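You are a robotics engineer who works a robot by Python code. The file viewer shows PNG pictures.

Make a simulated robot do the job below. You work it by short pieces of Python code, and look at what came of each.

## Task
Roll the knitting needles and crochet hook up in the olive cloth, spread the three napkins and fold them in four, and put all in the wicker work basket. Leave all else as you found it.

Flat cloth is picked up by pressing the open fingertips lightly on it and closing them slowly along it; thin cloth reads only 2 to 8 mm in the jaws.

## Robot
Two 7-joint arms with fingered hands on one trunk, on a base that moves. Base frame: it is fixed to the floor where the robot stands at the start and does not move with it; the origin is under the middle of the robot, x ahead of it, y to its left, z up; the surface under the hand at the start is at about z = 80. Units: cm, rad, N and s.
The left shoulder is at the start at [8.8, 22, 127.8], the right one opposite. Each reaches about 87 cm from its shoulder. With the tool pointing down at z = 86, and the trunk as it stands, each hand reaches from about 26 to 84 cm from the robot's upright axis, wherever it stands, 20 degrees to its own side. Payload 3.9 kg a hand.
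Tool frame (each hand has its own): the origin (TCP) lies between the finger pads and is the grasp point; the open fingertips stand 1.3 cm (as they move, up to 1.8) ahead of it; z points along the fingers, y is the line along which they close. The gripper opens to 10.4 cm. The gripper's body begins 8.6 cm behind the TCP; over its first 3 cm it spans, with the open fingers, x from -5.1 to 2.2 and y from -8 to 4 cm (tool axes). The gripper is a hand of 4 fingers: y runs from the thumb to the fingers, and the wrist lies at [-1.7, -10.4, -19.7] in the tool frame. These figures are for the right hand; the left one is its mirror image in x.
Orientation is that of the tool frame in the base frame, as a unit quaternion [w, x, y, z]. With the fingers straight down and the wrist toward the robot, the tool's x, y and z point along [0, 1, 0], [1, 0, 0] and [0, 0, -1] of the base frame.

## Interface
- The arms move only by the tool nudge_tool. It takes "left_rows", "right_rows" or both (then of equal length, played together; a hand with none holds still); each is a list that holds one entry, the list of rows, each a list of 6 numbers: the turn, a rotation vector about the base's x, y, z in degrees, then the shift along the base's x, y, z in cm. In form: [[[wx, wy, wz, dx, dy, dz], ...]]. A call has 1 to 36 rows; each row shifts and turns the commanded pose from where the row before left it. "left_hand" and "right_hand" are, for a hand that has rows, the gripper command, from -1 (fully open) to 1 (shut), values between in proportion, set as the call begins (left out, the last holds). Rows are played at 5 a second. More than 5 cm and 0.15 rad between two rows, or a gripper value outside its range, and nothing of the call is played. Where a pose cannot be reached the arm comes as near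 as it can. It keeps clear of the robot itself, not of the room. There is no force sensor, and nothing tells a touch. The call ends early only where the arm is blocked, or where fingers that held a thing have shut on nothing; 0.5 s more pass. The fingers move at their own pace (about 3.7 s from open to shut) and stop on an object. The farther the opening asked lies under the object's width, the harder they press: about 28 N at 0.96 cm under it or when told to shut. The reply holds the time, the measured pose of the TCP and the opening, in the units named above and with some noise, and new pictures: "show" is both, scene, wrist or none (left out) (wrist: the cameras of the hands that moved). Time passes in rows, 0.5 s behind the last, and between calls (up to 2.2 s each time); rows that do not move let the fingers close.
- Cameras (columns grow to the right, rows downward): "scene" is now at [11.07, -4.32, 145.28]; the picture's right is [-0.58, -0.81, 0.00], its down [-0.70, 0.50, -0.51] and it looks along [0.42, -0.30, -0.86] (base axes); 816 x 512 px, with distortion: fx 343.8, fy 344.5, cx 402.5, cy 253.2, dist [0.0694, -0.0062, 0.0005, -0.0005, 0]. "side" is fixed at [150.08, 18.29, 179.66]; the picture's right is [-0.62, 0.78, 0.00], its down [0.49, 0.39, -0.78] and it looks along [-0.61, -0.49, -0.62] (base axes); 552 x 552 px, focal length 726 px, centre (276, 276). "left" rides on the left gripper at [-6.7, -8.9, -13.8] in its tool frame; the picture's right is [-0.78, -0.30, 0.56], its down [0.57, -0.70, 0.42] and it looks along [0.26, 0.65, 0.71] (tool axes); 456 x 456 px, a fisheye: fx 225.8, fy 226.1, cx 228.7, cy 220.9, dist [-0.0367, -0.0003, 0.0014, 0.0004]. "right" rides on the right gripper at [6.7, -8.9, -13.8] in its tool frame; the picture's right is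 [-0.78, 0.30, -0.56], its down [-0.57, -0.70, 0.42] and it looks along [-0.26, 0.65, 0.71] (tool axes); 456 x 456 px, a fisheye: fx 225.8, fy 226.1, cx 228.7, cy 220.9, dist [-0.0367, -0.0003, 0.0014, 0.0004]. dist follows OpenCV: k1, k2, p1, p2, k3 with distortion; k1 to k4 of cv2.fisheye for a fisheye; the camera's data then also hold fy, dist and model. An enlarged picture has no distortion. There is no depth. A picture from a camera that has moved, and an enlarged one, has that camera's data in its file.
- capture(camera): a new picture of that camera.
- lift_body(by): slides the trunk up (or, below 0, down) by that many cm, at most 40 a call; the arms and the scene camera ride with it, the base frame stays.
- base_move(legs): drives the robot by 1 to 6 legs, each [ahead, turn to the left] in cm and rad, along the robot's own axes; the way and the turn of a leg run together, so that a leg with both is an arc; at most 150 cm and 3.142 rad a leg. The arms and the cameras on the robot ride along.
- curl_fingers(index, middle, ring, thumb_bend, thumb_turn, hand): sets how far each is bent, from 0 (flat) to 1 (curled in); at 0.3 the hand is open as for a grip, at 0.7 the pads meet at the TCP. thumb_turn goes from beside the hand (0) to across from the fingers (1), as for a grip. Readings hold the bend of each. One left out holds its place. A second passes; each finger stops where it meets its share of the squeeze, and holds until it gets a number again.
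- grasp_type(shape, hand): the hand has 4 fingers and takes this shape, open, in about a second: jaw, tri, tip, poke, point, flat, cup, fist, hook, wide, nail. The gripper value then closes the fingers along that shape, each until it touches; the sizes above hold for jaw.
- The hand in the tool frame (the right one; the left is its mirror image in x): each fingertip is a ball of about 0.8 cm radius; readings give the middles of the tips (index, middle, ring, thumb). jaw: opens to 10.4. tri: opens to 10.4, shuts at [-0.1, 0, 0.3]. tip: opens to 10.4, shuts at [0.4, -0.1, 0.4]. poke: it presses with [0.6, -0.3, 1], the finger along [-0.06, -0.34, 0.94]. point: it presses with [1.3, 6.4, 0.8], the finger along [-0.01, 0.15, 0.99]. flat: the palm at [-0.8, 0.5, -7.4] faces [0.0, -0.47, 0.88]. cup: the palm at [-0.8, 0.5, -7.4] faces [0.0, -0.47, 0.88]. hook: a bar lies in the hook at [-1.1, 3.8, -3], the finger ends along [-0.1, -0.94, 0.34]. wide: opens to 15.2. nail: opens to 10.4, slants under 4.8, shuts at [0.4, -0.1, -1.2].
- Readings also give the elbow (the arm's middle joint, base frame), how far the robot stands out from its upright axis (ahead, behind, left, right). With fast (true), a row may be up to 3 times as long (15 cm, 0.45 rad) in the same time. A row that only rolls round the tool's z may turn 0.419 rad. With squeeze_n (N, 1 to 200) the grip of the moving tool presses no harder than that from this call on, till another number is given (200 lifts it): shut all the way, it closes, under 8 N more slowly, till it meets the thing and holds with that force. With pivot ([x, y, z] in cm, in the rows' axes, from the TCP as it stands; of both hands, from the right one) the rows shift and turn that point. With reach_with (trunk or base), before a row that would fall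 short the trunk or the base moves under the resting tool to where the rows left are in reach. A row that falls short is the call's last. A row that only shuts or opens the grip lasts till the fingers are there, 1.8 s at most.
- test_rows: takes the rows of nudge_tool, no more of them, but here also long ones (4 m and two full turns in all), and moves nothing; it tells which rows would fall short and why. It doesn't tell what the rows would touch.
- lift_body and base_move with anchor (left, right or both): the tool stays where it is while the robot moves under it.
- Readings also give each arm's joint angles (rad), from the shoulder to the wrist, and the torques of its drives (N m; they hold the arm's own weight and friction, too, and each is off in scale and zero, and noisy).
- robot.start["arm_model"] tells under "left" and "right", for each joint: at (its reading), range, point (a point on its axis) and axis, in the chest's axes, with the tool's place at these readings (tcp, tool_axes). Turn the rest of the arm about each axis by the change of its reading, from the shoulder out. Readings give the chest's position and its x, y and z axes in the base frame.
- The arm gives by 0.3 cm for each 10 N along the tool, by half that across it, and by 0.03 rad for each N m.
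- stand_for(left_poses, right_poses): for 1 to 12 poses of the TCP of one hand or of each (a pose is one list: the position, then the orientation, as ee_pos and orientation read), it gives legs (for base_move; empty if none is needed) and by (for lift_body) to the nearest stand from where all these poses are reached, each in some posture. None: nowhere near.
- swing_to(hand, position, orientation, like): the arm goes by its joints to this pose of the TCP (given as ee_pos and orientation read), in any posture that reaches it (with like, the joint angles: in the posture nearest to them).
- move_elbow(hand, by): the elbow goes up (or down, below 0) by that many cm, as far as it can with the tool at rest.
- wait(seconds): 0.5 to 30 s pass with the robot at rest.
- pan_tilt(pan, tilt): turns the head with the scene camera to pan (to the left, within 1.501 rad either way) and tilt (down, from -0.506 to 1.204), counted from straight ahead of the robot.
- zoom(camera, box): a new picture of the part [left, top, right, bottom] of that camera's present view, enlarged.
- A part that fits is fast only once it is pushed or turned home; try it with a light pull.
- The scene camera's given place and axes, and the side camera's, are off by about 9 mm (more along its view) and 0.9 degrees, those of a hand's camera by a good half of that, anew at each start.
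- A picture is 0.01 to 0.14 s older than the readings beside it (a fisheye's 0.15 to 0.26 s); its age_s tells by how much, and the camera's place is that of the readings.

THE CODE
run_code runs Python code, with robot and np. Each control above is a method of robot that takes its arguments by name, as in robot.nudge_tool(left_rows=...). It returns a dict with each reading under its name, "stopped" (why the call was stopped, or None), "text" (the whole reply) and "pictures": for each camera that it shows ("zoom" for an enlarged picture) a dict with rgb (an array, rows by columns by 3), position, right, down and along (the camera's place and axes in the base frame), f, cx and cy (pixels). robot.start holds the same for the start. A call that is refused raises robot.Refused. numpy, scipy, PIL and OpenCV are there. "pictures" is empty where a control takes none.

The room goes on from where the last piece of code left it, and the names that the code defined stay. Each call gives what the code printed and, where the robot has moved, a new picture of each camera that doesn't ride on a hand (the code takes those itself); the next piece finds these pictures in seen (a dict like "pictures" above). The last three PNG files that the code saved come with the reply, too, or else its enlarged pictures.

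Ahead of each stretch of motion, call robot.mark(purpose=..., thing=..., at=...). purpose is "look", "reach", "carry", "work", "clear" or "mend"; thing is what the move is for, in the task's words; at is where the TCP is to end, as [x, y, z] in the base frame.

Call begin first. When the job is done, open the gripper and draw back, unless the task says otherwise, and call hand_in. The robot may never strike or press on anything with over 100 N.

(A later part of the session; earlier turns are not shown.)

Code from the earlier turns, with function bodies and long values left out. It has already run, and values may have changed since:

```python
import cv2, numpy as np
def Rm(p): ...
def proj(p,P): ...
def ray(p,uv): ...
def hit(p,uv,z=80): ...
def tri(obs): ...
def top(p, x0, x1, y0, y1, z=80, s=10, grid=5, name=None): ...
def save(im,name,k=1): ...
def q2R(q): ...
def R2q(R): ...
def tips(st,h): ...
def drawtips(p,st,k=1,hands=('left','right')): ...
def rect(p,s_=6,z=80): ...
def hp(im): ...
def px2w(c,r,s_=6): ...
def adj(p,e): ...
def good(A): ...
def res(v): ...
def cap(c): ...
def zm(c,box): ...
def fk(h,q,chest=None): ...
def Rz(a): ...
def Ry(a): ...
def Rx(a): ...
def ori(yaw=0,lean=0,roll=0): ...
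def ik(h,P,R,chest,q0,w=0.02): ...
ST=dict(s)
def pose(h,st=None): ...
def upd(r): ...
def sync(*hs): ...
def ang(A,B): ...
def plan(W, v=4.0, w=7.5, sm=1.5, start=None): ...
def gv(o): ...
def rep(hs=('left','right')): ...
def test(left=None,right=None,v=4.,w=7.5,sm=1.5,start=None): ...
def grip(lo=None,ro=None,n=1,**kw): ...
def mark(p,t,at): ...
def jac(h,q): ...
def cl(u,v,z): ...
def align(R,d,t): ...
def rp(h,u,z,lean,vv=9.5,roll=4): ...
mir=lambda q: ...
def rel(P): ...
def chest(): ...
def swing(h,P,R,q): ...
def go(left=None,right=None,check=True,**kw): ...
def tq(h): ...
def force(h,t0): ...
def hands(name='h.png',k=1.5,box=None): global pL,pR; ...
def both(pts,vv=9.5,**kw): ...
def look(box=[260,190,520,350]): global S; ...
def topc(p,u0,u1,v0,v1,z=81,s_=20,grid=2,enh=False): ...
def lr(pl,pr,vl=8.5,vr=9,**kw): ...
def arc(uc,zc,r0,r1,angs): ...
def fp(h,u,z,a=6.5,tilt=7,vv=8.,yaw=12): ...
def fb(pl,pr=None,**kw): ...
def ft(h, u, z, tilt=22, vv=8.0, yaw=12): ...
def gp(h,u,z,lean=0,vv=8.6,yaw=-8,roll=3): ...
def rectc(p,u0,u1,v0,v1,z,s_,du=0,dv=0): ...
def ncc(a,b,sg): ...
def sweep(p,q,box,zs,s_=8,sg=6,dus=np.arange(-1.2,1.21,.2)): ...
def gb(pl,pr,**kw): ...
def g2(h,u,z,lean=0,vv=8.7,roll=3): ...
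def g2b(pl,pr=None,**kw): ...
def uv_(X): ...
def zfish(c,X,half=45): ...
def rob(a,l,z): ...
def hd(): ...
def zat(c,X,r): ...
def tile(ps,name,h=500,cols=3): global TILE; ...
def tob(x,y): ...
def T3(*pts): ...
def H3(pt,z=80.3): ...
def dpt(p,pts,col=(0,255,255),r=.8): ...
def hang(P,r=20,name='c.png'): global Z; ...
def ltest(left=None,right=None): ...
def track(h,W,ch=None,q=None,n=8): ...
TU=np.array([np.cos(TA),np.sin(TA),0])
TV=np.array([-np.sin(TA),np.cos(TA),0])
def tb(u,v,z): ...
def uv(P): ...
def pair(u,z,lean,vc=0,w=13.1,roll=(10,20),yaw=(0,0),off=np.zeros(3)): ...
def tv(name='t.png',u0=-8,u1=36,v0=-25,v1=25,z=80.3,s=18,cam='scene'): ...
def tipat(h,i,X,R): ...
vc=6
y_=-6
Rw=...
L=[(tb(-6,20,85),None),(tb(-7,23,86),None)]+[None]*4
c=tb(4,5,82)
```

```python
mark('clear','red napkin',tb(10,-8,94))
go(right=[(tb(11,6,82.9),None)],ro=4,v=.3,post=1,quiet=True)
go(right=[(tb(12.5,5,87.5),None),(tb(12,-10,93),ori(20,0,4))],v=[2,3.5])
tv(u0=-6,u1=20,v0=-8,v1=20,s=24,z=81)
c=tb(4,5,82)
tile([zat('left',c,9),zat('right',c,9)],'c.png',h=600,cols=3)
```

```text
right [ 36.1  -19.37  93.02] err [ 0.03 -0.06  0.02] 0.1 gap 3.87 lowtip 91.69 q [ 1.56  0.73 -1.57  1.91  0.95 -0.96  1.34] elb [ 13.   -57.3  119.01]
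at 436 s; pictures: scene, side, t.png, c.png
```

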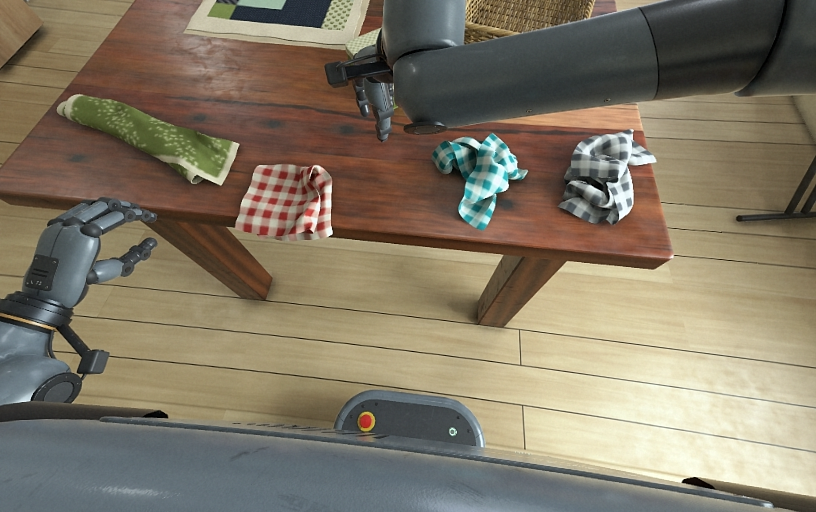

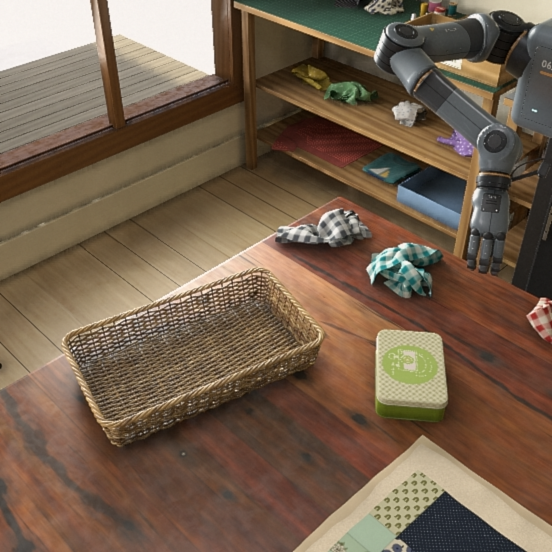

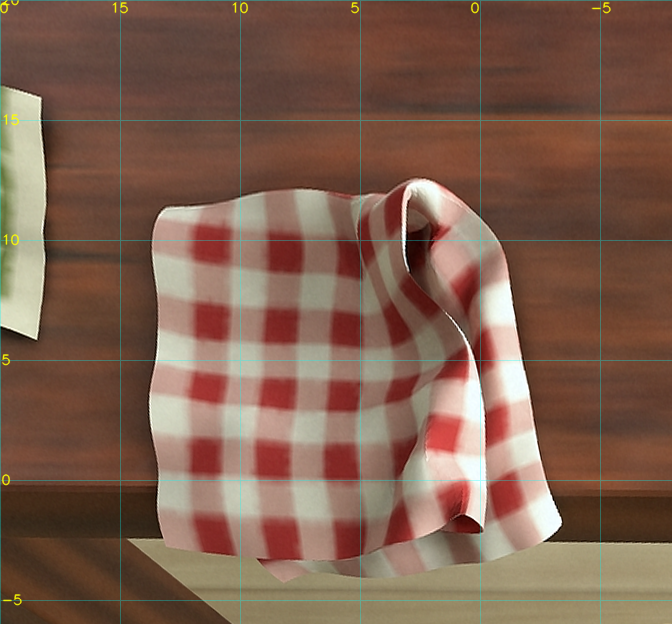

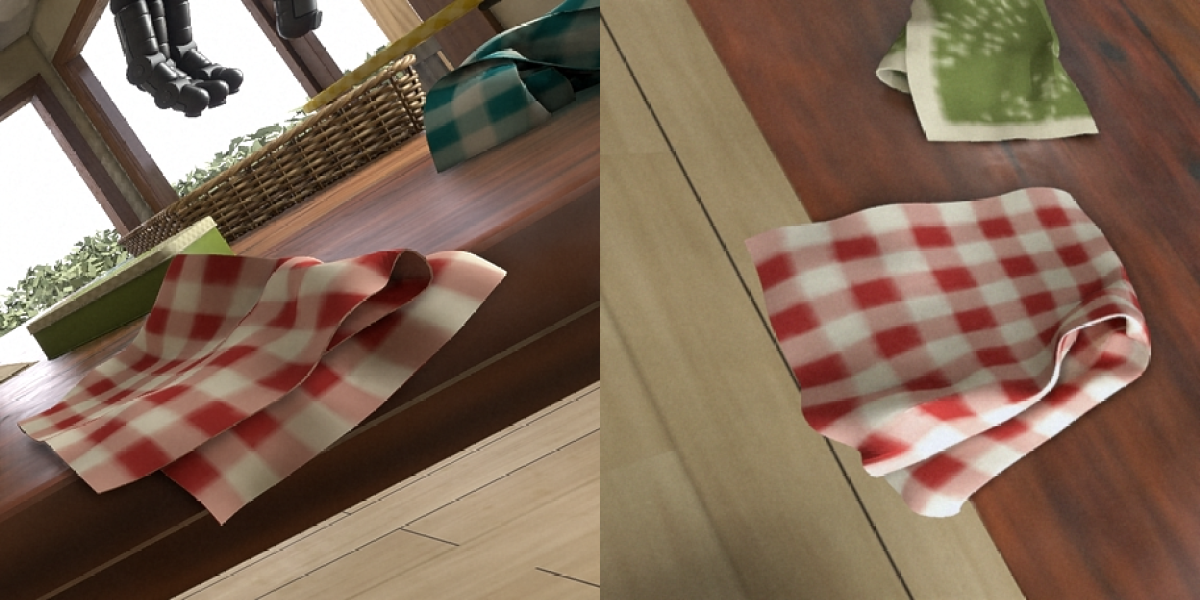

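```python
tile([zat('left',tb(-1.5,11,80.5),3.5),zat('left',tb(-1.5,1,81),4),zat('scene',tb(-1,5,81),6),zat('right',tb(0,5,81),7)],'c.png',h=700,cols=2)
```

```text
at 436 s; pictures: c.png
```

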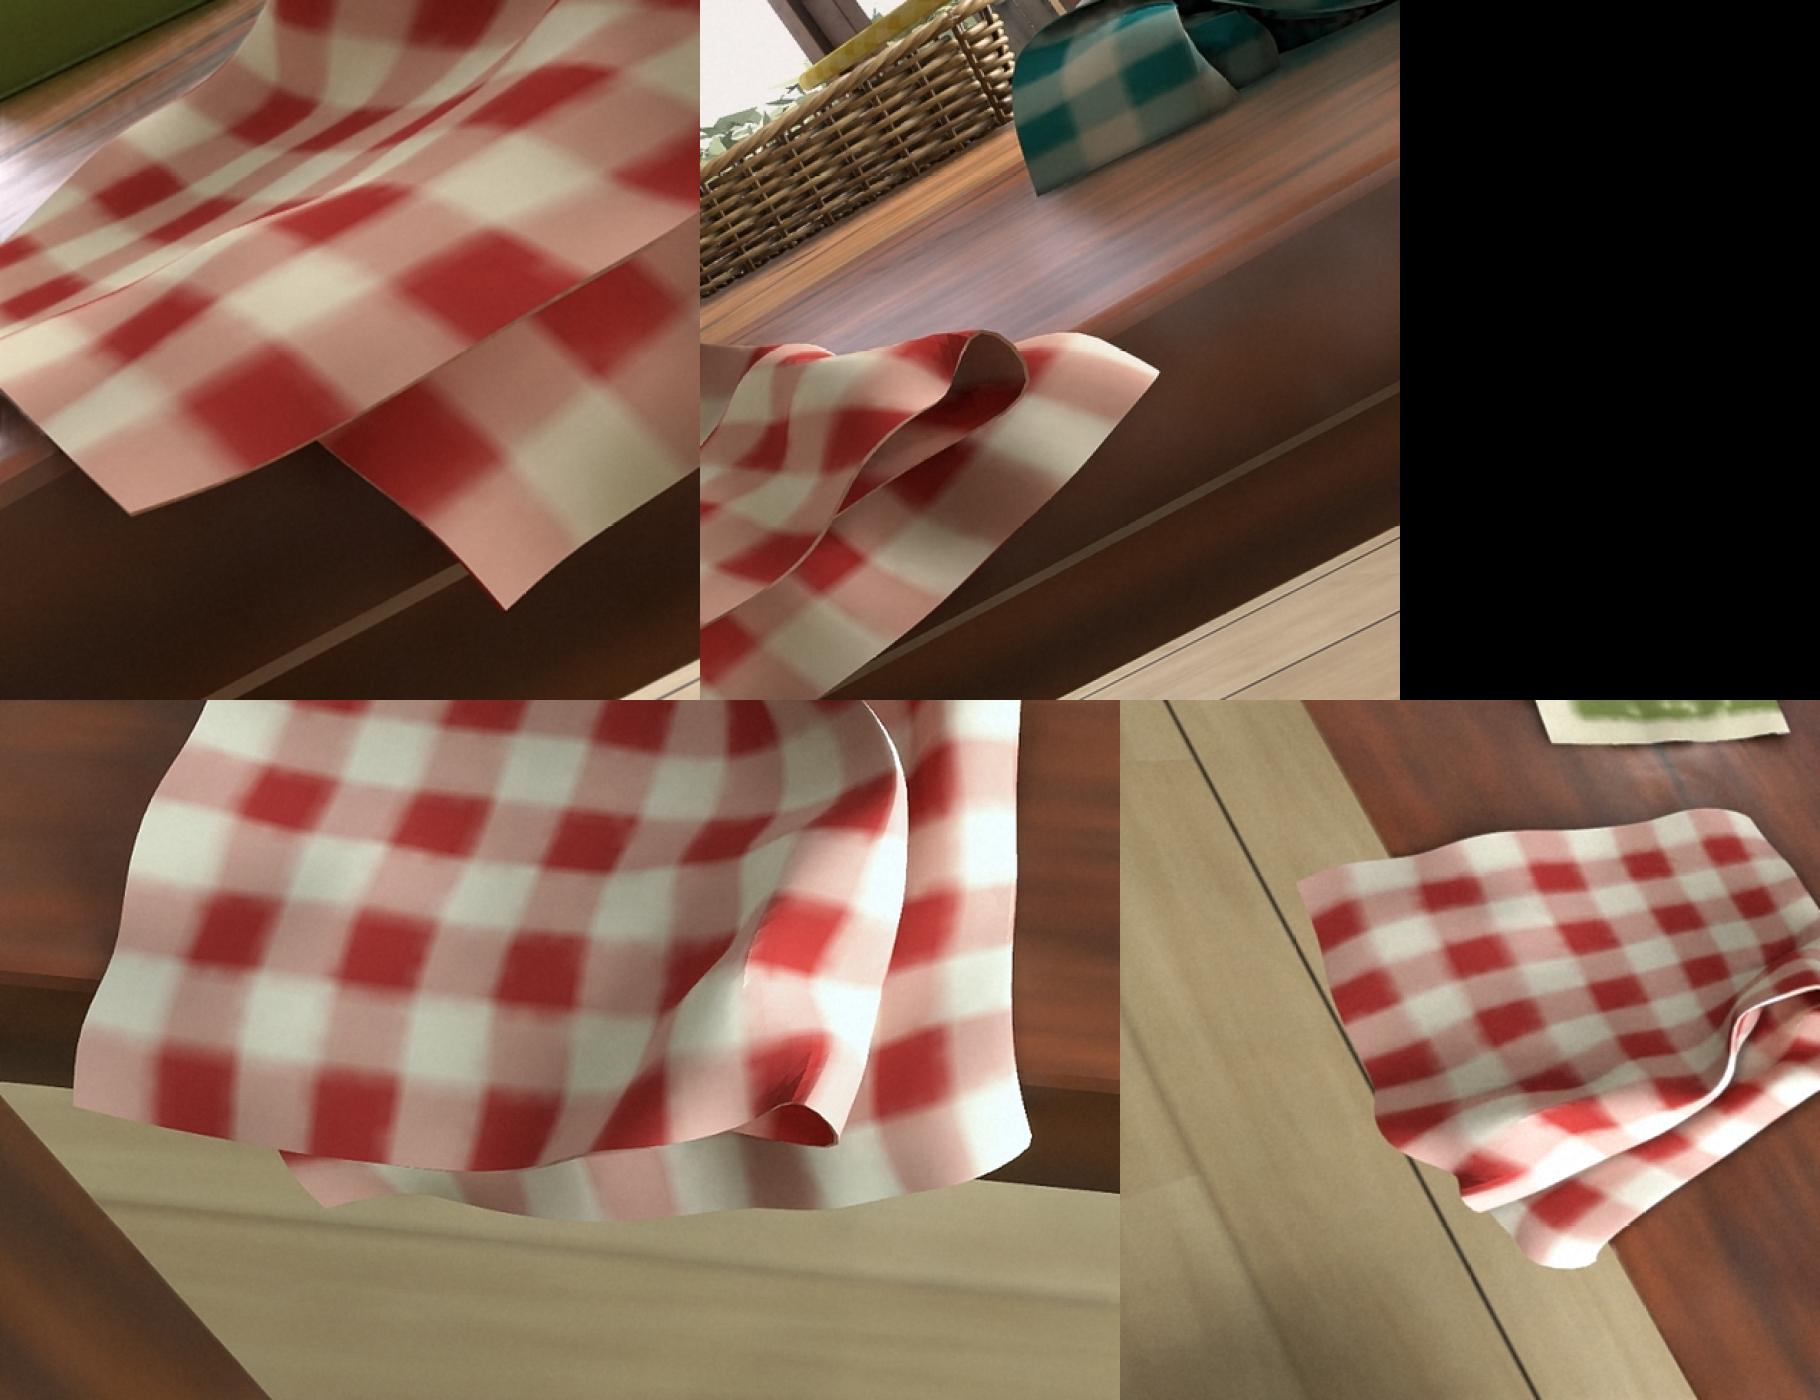

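```python
for n,a in dict(loopR=((836,1145),(1027,378)),loopTop=((790,1103),(975,333)),L1=((74,1105),(131,515),(1297,884)),L3=((325,1207),(506,609)),botR=((1031,1140),(1159,372)),cross=((737,1133),(835,520))).items():
    r=T3(*a);print(n,uv(r[0]),r[1])
```

```text
loopR [-1.86  0.11 80.71] [0.2, 0.2]
loopTop [-1.93  0.52 82.07] [0.15, 0.15]
L1 [-2.03 13.84 79.59] [0.09, 0.4, 0.47]
L3 [-1.84 10.78 76.39] [0.16, 0.16]
botR [-0.64 -2.8  79.17] [0.11, 0.11]
cross [-0.43  3.03 79.16] [0.83, 0.83]
at 436 s; pictures: none, as the robot has not moved
```

```python
Rg=ori(83.4,-10,-20);Gr=tb(-0.3,1.0,81.9)
mark('mend','red napkin',Gr)
go(right=[(tb(3,-3,88),ori(60,-6,-10)),(Gr+[0,0,3],Rg),(Gr,Rg)],v=[3,2.5,1.2],ro=3.0)
print([uv(t) for t in tips(ST,'right')])
tile([zat('scene',Gr,7),zat('left',Gr,5),zat('right',Gr,7)],'c.png',h=520,cols=3)
```

```text
right [25.17 -7.08 81.93] err [ 0.05 -0.11  0.03] 0.5 gap 3.06 lowtip 80.49 q [ 1.37  0.47 -1.78  1.85  0.28 -0.5   0.83] elb [ 14.2  -52.5  110.69]
[array([-0.97,  3.3 , 81.64]), array([ 0.94,  3.12, 82.31]), array([ 2.67,  3.  , 83.4 ]), array([-0.1 , -1.32, 81.29])]
at 440 s; pictures: scene, side, c.png
```

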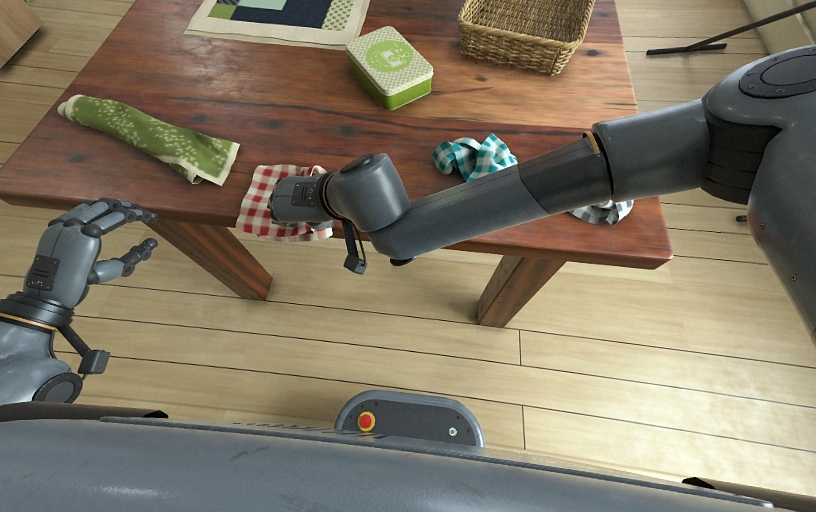

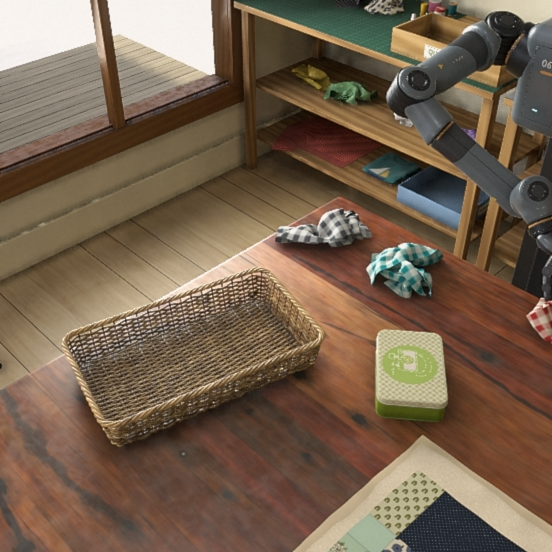

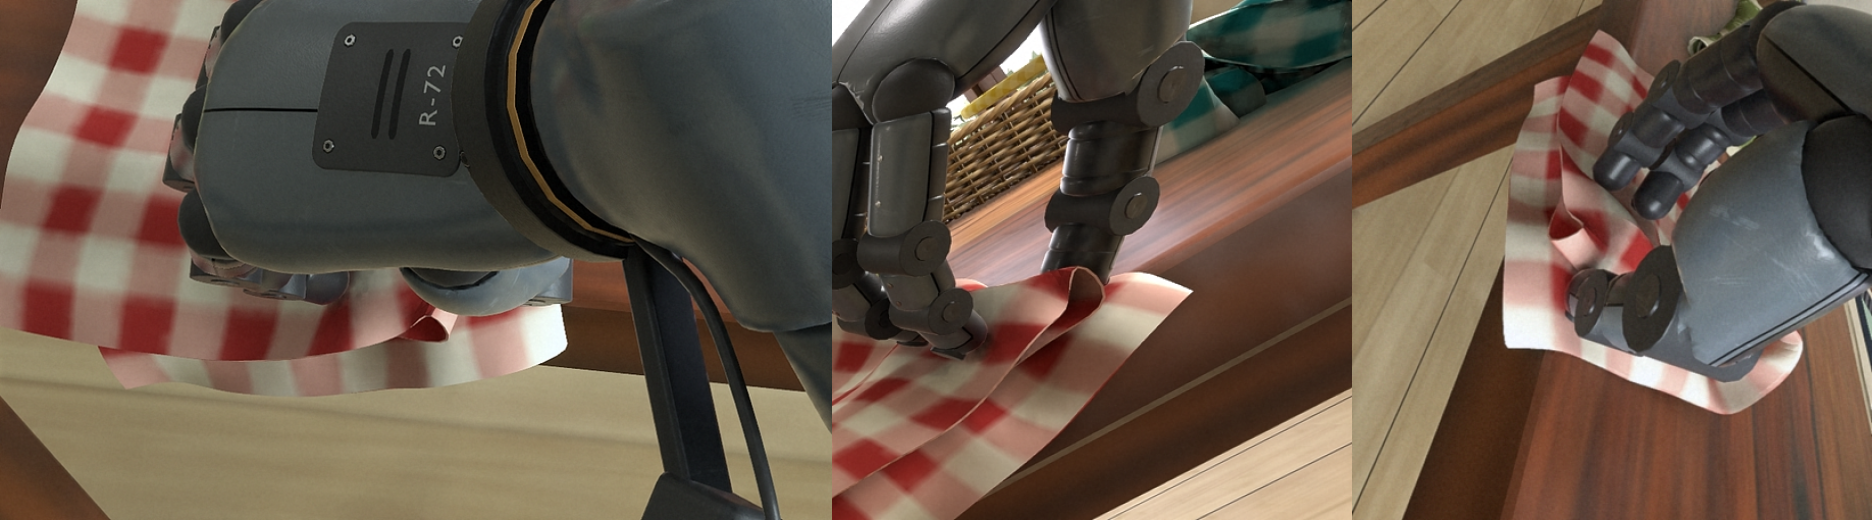

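```python
go(right=[(Gr+[0,0,.35],Rg)],v=.3,ro=0,squeeze_n=12,post=4,quiet=True)
print(np.array(ST['right_fingertips']))
R2_=ori(83.4,15,-15)
go(right=[(tb(1.5,0,86.5),ori(83.4,5,-18)),(tb(1,-2.3,86.5),R2_)],v=1.6)
c=tb(4,4,82)
tile([zat('scene',c,10),zat('left',c,9),zat('right',c,9)],'c.png',h=520,cols=3)
```

```text
[[ 0.7   0.45  0.5 ]
 [-1.1   0.31  0.35]
 [-2.91  0.01  0.  ]
 [-0.07 -0.92  0.34]]
right [ 26.07 -10.49  86.54] err [ 0.04 -0.09  0.04] 0.2 gap 0.0 lowtip 84.99 q [ 2.08  0.31 -2.    1.85  1.42 -0.45  0.42] elb [ 12.79 -41.71 129.22]
at 445 s; pictures: scene, side, c.png
```

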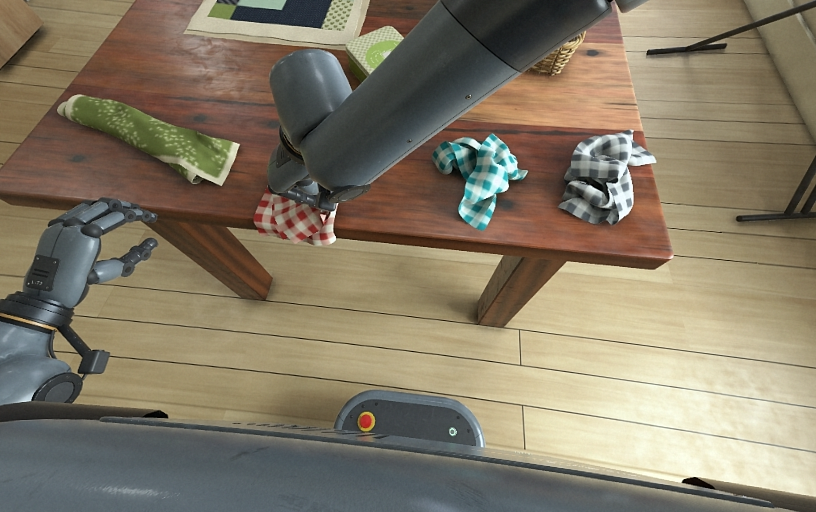

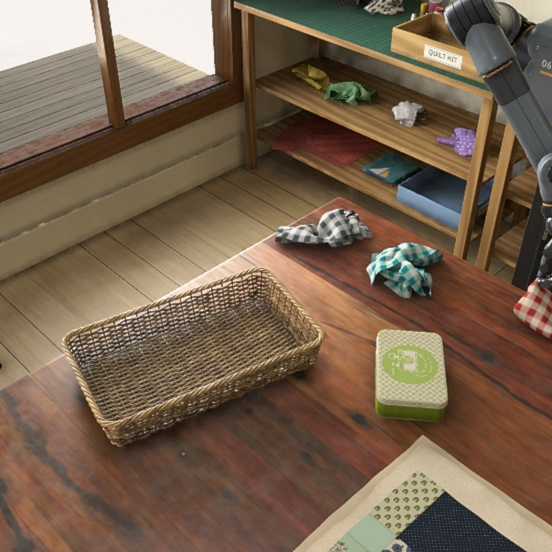

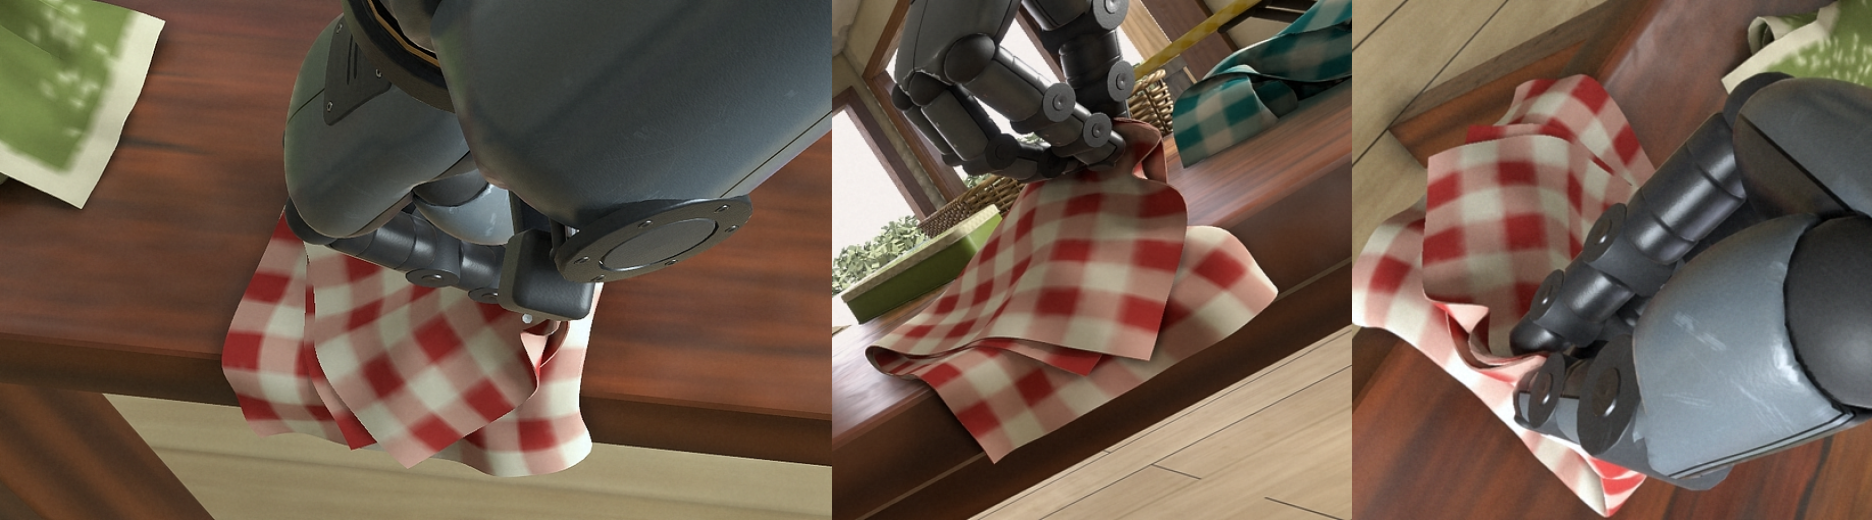

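```python
Rr=ori(10,-10,35);Pr=tb(3,-3,103)
Rl=ori(-6,-5,-60);Pl=tb(1,13,94)
Rw=[(tb(2,-3,94),ori(50,0,8)),(Pr,Rr)];L=[(tb(-4,18,91),ori(-8,-30,-32)),(Pl,Rl)]
mark('mend','red napkin',Pr)
go(right=Rw,left=L,v=3,w=8,lo=3.6,post=3)
c=tb(2,1,93)
tile([zat('scene',c,12),zat('side',c,14),zat('left',c,11),zat('right',c,11)],'c.png',h=640,cols=2)
```

```text
left [27.74  4.82 93.97] err [-0.05  0.02 -0.03] 0.3 gap 3.6 lowtip 90.56 q [-0.87  1.67  0.18  1.93  0.24  0.65  2.08] elb [-11.8   27.29 118.19]
right [ 27.99 -11.41 102.99] err [ 0.05 -0.09 -0.01] 0.2 gap 0.0 lowtip 100.55 q [ 1.57  0.86 -1.54  2.23  0.52 -0.8   2.12] elb [ 11.31 -60.31 120.29]
at 450 s; pictures: scene, side, c.png
```

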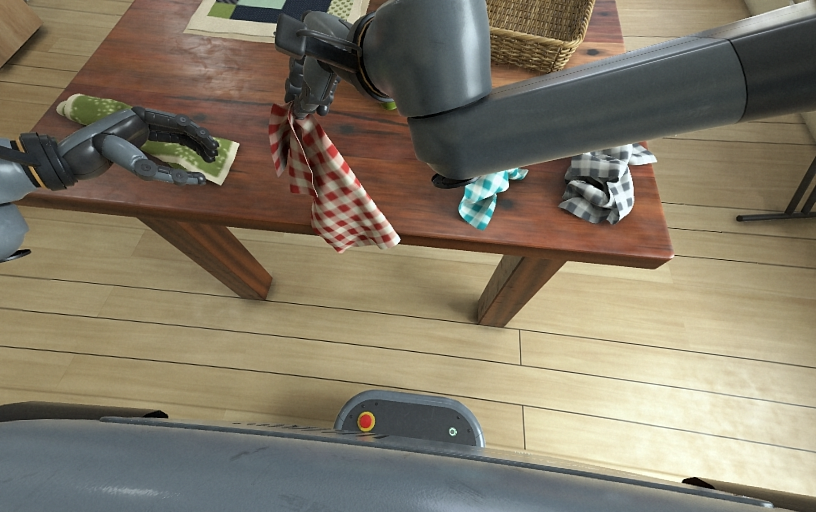

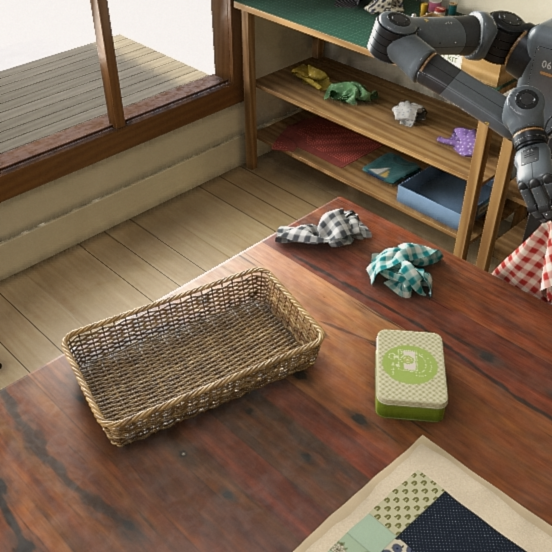

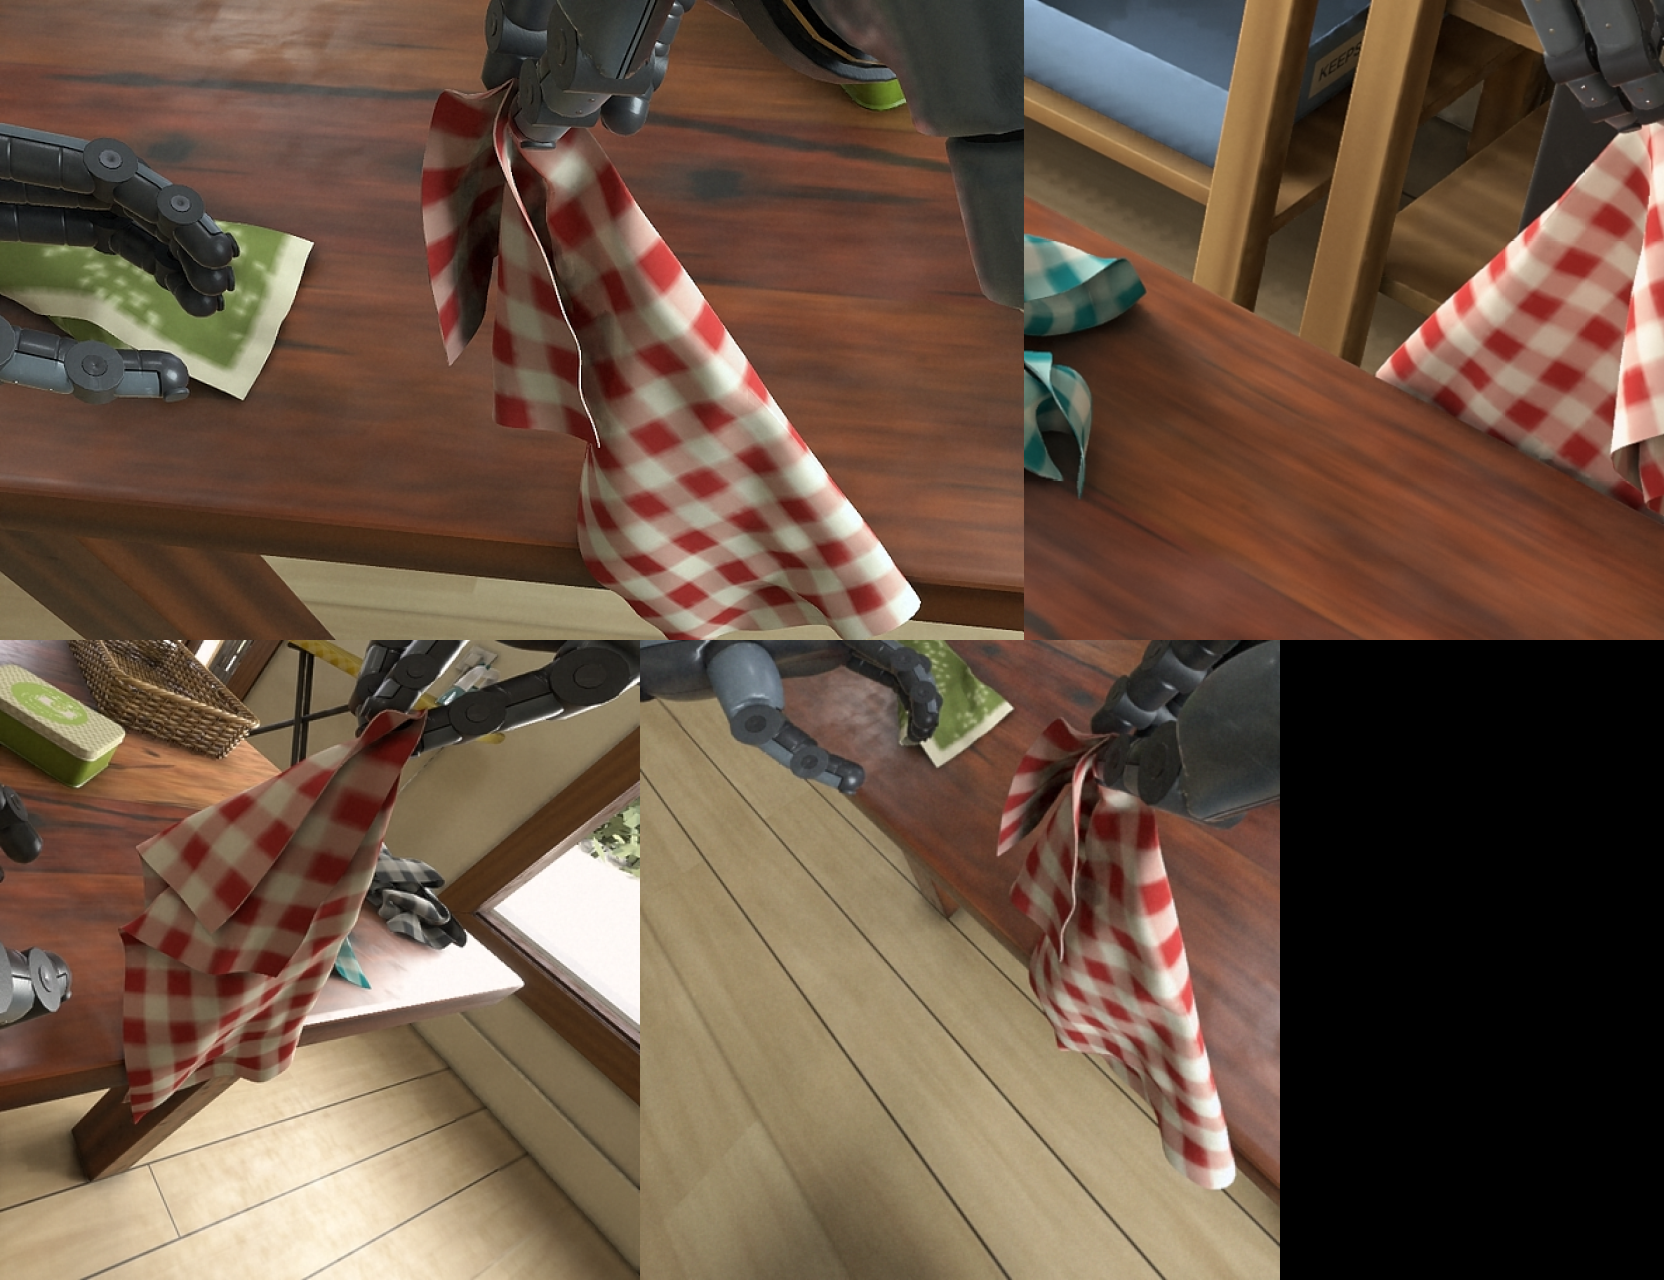

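```python
for n,a in dict(L1=((447,363),(213,931),(998,856)),L2=((598,447),(275,975),(1061,960)),L2b=((494,425),(119,930),(1009,899)),L1top=((445,92),(372,716),(1058,717))).items():
    r=T3(*a);print(n,uv(r[0]),r[1])
p,u=tob(135,848)
c=tb(2,-2,91)
tile([zat('scene',c,7),zat('left',c,7),zat('right',c,7)],'c.png',h=640,cols=2)
```

```text
L1 [ 0.29  2.45 92.62] [0.4, 0.29, 0.42]
L2 [-1.01 -2.98 90.29] [0.47, 0.37, 0.29]
L2b [ 1.93  2.86 87.54] [0.73, 2.5, 1.88]
L1top [  2.52  -0.22 103.22] [0.2, 0.35, 0.31]
at 450 s; pictures: c.png
```

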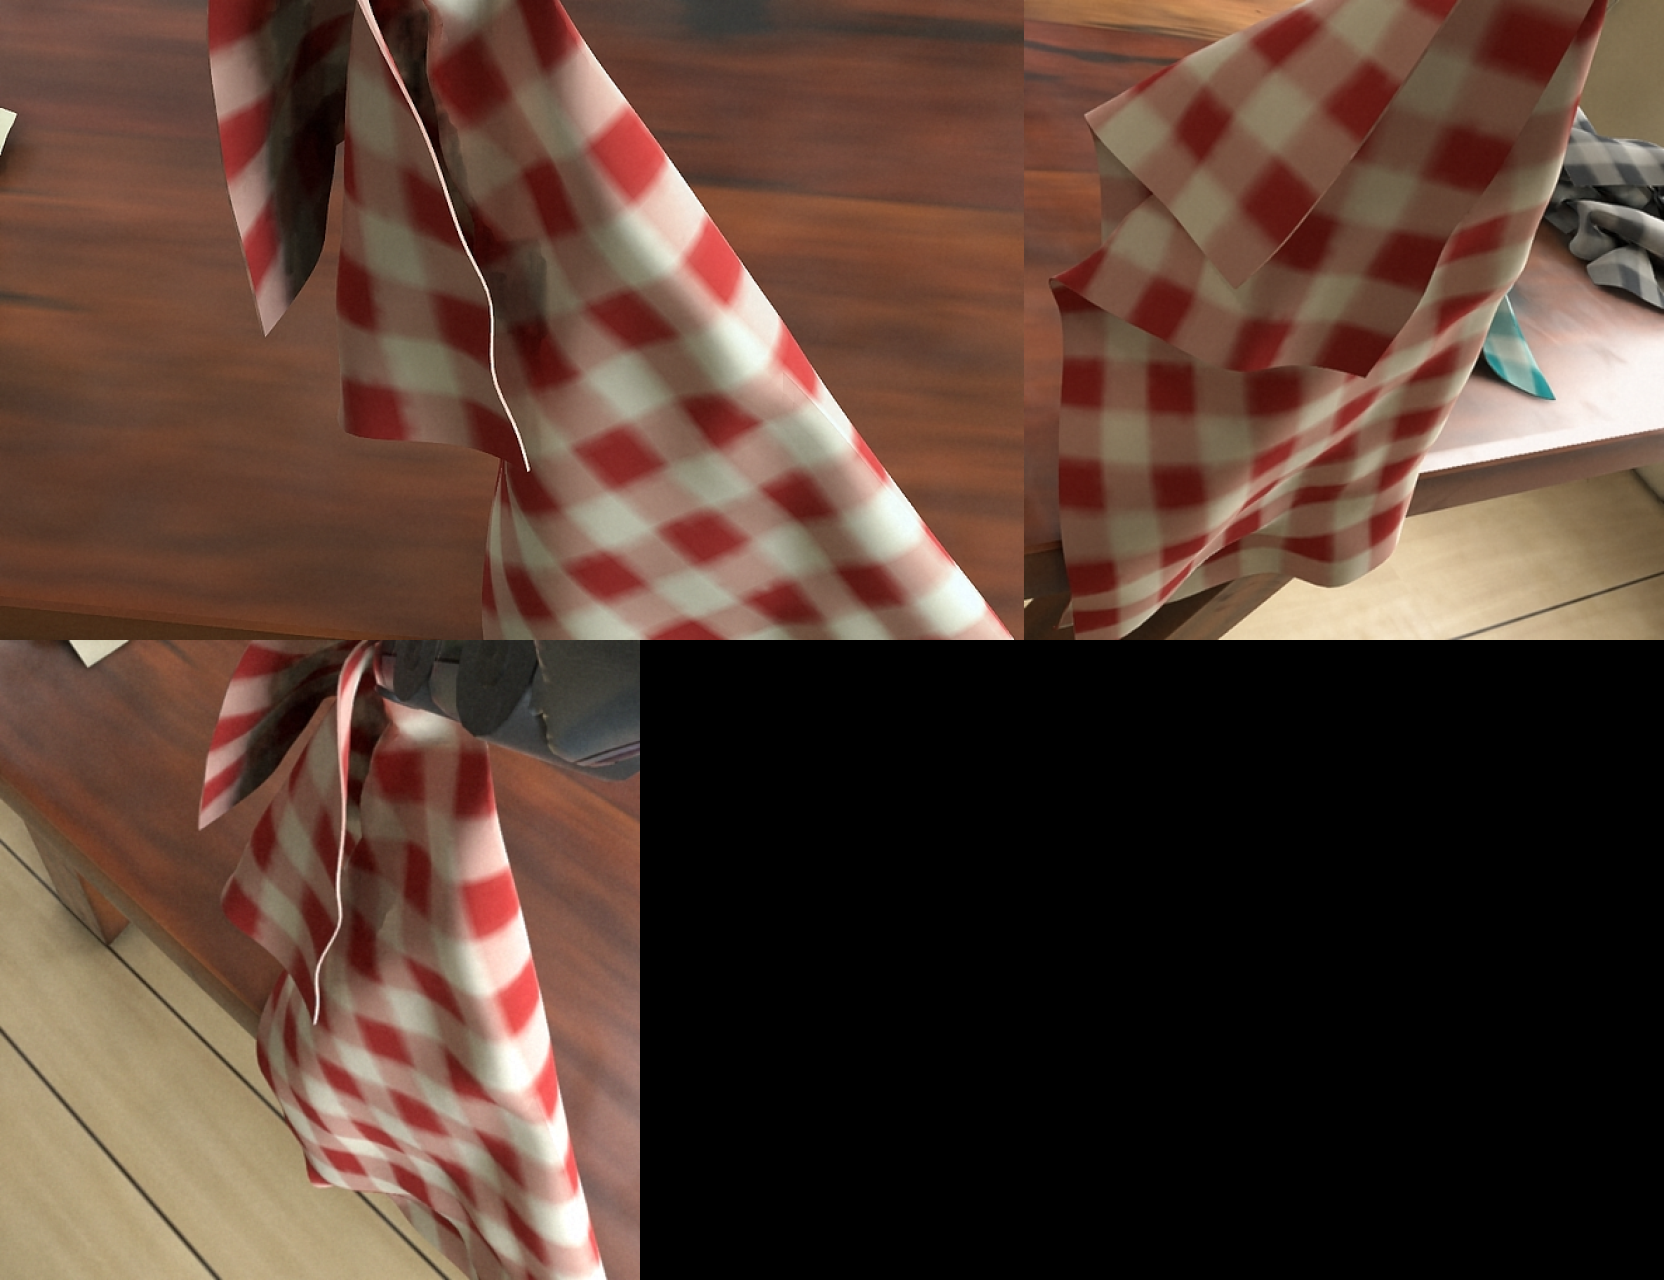

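```python
for n,a in dict(L1=((265,334),(1237,290),(199,829)),L2=((528,470),(1367,377),(315,1023)),L2fold=((343,432),(1050,282)),L2sq=((378,415),(1160,305),(245,925)),L1fold=((336,145),(1087,113)),L2hem=((490,300),(1445,240),(338,915)),m1=((632,458),(385,1037)),m2=((640,325),(420,990)),m3=((700,538),(385,1090))).items():
    r=T3(*a);print(n,uv(r[0]),r[1])
```

```text
L1 [ 0.3   2.39 92.43] [0.28, 0.26, 0.25]
L2 [-1.03 -3.1  90.28] [0.31, 0.26, 0.19]
L2fold [ 3.09  3.22 87.42] [1.5, 1.5]
L2sq [ 1.06  1.06 89.04] [0.42, 1.48, 1.25]
L1fold [ 6.43  2.88 92.08] [0.51, 0.51]
L2hem [ 0.04 -3.   94.54] [0.24, 0.16, 0.15]
m1 [ 0.04 -4.82 89.15] [0.07, 0.07]
m2 [ 0.29 -5.63 93.46] [0.06, 0.06]
m3 [-0.16 -5.56 86.25] [0.29, 0.29]
at 450 s; pictures: none, as the robot has not moved
```

```python
TR=np.array([TU,TV,[0,0,1]]).T
def yz(y,z):
    y=np.array(y,float);y/=np.linalg.norm(y);z=np.array(z,float);z-=y*(y@z);z/=np.linalg.norm(z);return TR@np.array([np.cross(y,z),y,z]).T
Rl=yz((0.34,0.85,0.38),(0.93,-0.37,-0.05));Gl=tb(1.1,0.1,93.1)-0.35*Rl[:,2]
W=[(tb(-4,8,94),ori(25,0,-75)),(Gl-6*Rl[:,2],Rl)]
ltest(left=W+[(Gl,Rl)]);track('left',W+[(Gl,Rl)])
```

```text
left hand would fall short: row 2, 3 (row 2: the arm would meet the robot's body; short by 1.5 cm and 0.175 rad; another posture of the arm reaches the last pose; with reach_with the robot looks for a place from which the rows are in reach)
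left fingertips at the last pose, as now bent (base frame): [[27.4, -6.3, 94.9], [27.7, -5.6, 93.1], [27.7, -4.7, 91.2], [25.1, -10.2, 92.1]]
[-0.99  0.91  0.12  2.44  0.16  0.08  1.96] 0.0
[-1.09 -0.32 -0.44  2.33 -0.36  0.39  1.2 ] 0.0
[-0.89 -0.38 -0.44  2.25 -0.25  0.27  1.  ] 0.0
at 450 s; pictures: scene, side
```

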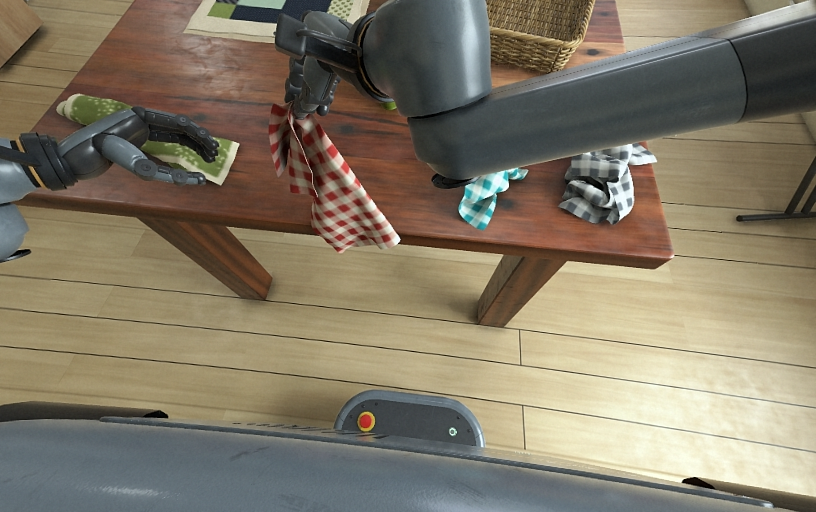

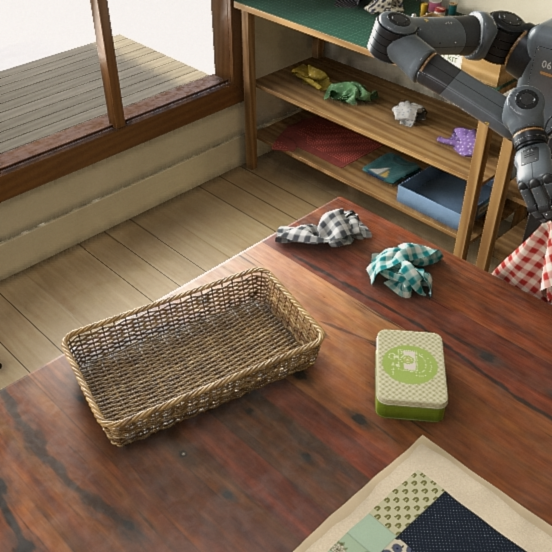

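```python
for zz in((0.9,-0.25,-0.35),(0.85,-0.2,-0.5),(0.85,-0.45,-0.2)):
    yy=(0.36,0.87,0.3) if zz[1]>-.4 else (0.5,0.8,0.33)
    Rl=yz(yy,zz);Gl=tb(1.1,0.1,93.1)-0.35*Rl[:,2];print(np.round(TR.T@Rl,2).T)
    W=[(tb(-3,8,95),ori(25,0,-62)),(Gl-4.5*Rl[:,2],Rl)]
    ltest(left=W+[(Gl,Rl)]);track('left',W+[(Gl,Rl)])
```

```text
[[-0.23  0.4  -0.89]
 [ 0.36  0.88  0.3 ]
 [ 0.9  -0.25 -0.35]]
left hand would fall short: row 2 (row 2: joint 4, 7 at its end (1 is at the shoulder); short by 3.7 cm and 0.384 rad; another posture of the arm reaches the last pose; with reach_with the robot looks for a place from which the rows are in reach)
left fingertips at the last pose, as now bent (base frame): [[27.8, -6.3, 94.7], [27.4, -5.4, 92.9], [26.8, -4.4, 91.1], [25.1, -10.3, 92.3]]
[-1.06  1.11  0.27  2.49 -0.03 -0.11  2.23] 0.0
[-0.8   0.39 -0.48  2.44 -1.44 -0.72  2.58] 0.0
[-0.63  0.31 -0.49  2.31 -1.37 -0.73  2.49] 0.0
[[-0.38  0.44 -0.82]
 [ 0.36  0.88  0.3 ]
 [ 0.85 -0.18 -0.49]]
left hand would fall short: row 2, 3 (row 2: joint 4, 7 at its end (1 is at the shoulder); short by 4.8 cm and 0.489 rad; another posture of the arm reaches the last pose; with reach_with the robot looks for a place from which the rows are in reach)
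left fingertips at the last pose, as now bent (base frame): [[27.9, -6.3, 94.6], [27.2, -5.4, 93.0], [26.3, -4.3, 91.4], [25.1, -10.3, 92.3]]
[-1.06  1.11  0.27  2.49 -0.03 -0.11  2.23] 0.0
[-1.01 -0.2  -0.63  2.48 -1.37 -0.43  1.91] 0.01
[-0.85 -0.29 -0.55  2.34 -1.34 -0.44  1.86] 0.0
[[-0.01  0.39 -0.92]
 [ 0.5   0.8   0.33]
 [ 0.87 -0.46 -0.2 ]]
left hand would fall short: row 2, 3 (row 2: the arm would meet the robot's body; short by 0.5 cm and 0.052 rad; another posture of the arm reaches the last pose; with reach_with the robot looks for a place from which the rows are in reach)
left fingertips at the last pose, as now bent (base frame): [[27.9, -6.5, 94.8], [28.0, -5.7, 93.0], [27.8, -4.7, 91.1], [24.7, -10.0, 92.2]]
[-1.06  1.11  0.27  2.49 -0.03 -0.11  2.23] 0.0
[-1.   -0.23 -0.3   2.36 -0.94  0.19  1.86] 0.0
[-0.85 -0.28 -0.32  2.27 -0.98  0.13  1.83] 0.0
at 450 s; pictures: scene, side
```

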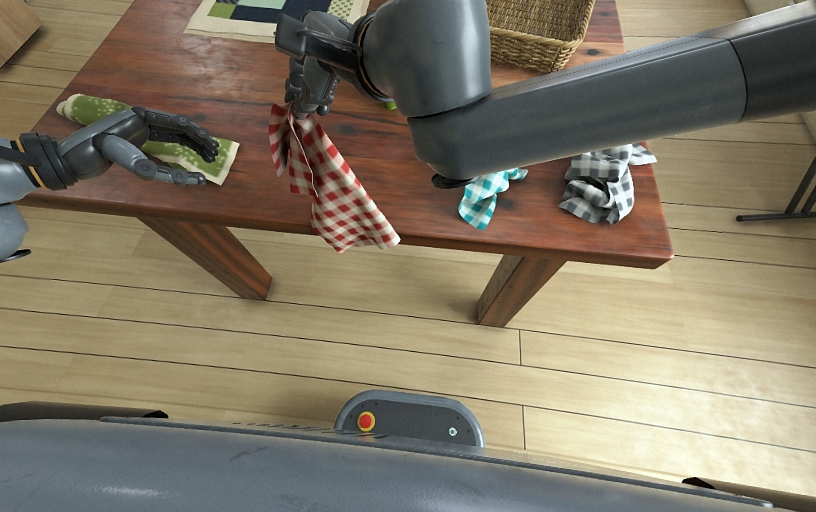

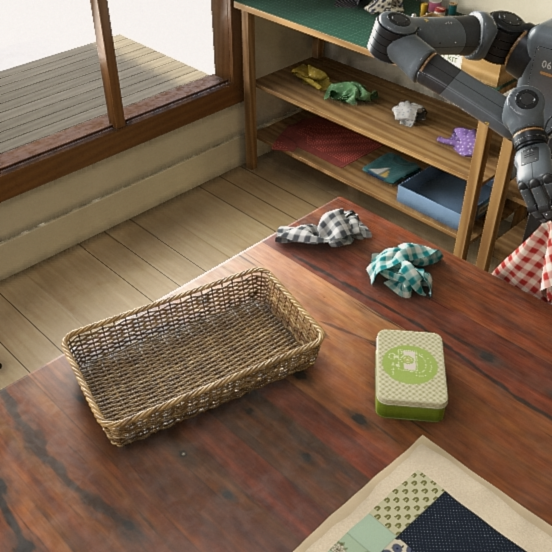

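```python
upd(robot.lift_body(by=12,anchor='both'));rep();sync('left','right')
for yy,zz in(((0.36,0.87,0.33),(0.9,-0.3,-0.2)),((0.45,0.83,0.33),(0.87,-0.42,-0.2)),((0.36,0.87,0.3),(0.9,-0.25,-0.35))):
    Rl=yz(yy,zz);Gl=tb(1.1,0.1,93.1)-0.35*Rl[:,2];print(np.round(TR.T@Rl,2).T)
    W=[(tb(-3,8,95),ori(25,0,-68)),(Gl-4.5*Rl[:,2],Rl)]
    post=[(tb(0,5,100),ori(20,0,-55)),(tb(0,8,105),ori(-25,0,-15))]
    ltest(left=W+[(Gl,Rl)]+post)
c=tb(2,-2,91)
tile([zat('scene',c,7),zat('left',c,7),zat('right',c,7)],'c.png',h=640,cols=2)
```

```text
left [27.76  4.81 93.92] err [-0.03  0.01 -0.08] 0.3 gap 3.6 lowtip 90.51 q [-0.27  1.45 -0.55  1.73  0.17  0.66  1.92] elb [ -9.6   27.11 121.61]
right [ 28.03 -11.38 102.94] err [ 0.09 -0.06 -0.06] 0.2 gap 0.0 lowtip 100.51 q [ 1.29  0.73 -1.65  2.07  0.13 -0.76  2.2 ] elb [ 11.5  -59.6  123.39]
[[-0.08  0.38 -0.92]
 [ 0.36  0.87  0.33]
 [ 0.93 -0.31 -0.21]]
every row is in reach
left fingertips at the last pose, as now bent (base frame): [[28.2, -2.0, 104.9], [29.0, -0.3, 104.4], [29.9, 1.6, 104.2], [23.7, 1.0, 104.8]]
[[-0.03  0.38 -0.92]
 [ 0.45  0.83  0.33]
 [ 0.89 -0.41 -0.2 ]]
every row is in reach
left fingertips at the last pose, as now bent (base frame): [[28.1, -2.0, 104.9], [29.0, -0.3, 104.4], [29.8, 1.6, 104.2], [23.7, 1.0, 104.8]]
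[[-0.23  0.4  -0.89]
 [ 0.36  0.88  0.3 ]
 [ 0.9  -0.25 -0.35]]
every row is in reach
left fingertips at the last pose, as now bent (base frame): [[28.1, -2.0, 104.9], [29.0, -0.3, 104.4], [29.8, 1.6, 104.2], [23.7, 1.0, 104.8]]
at 453 s; pictures: scene, side, c.png
```

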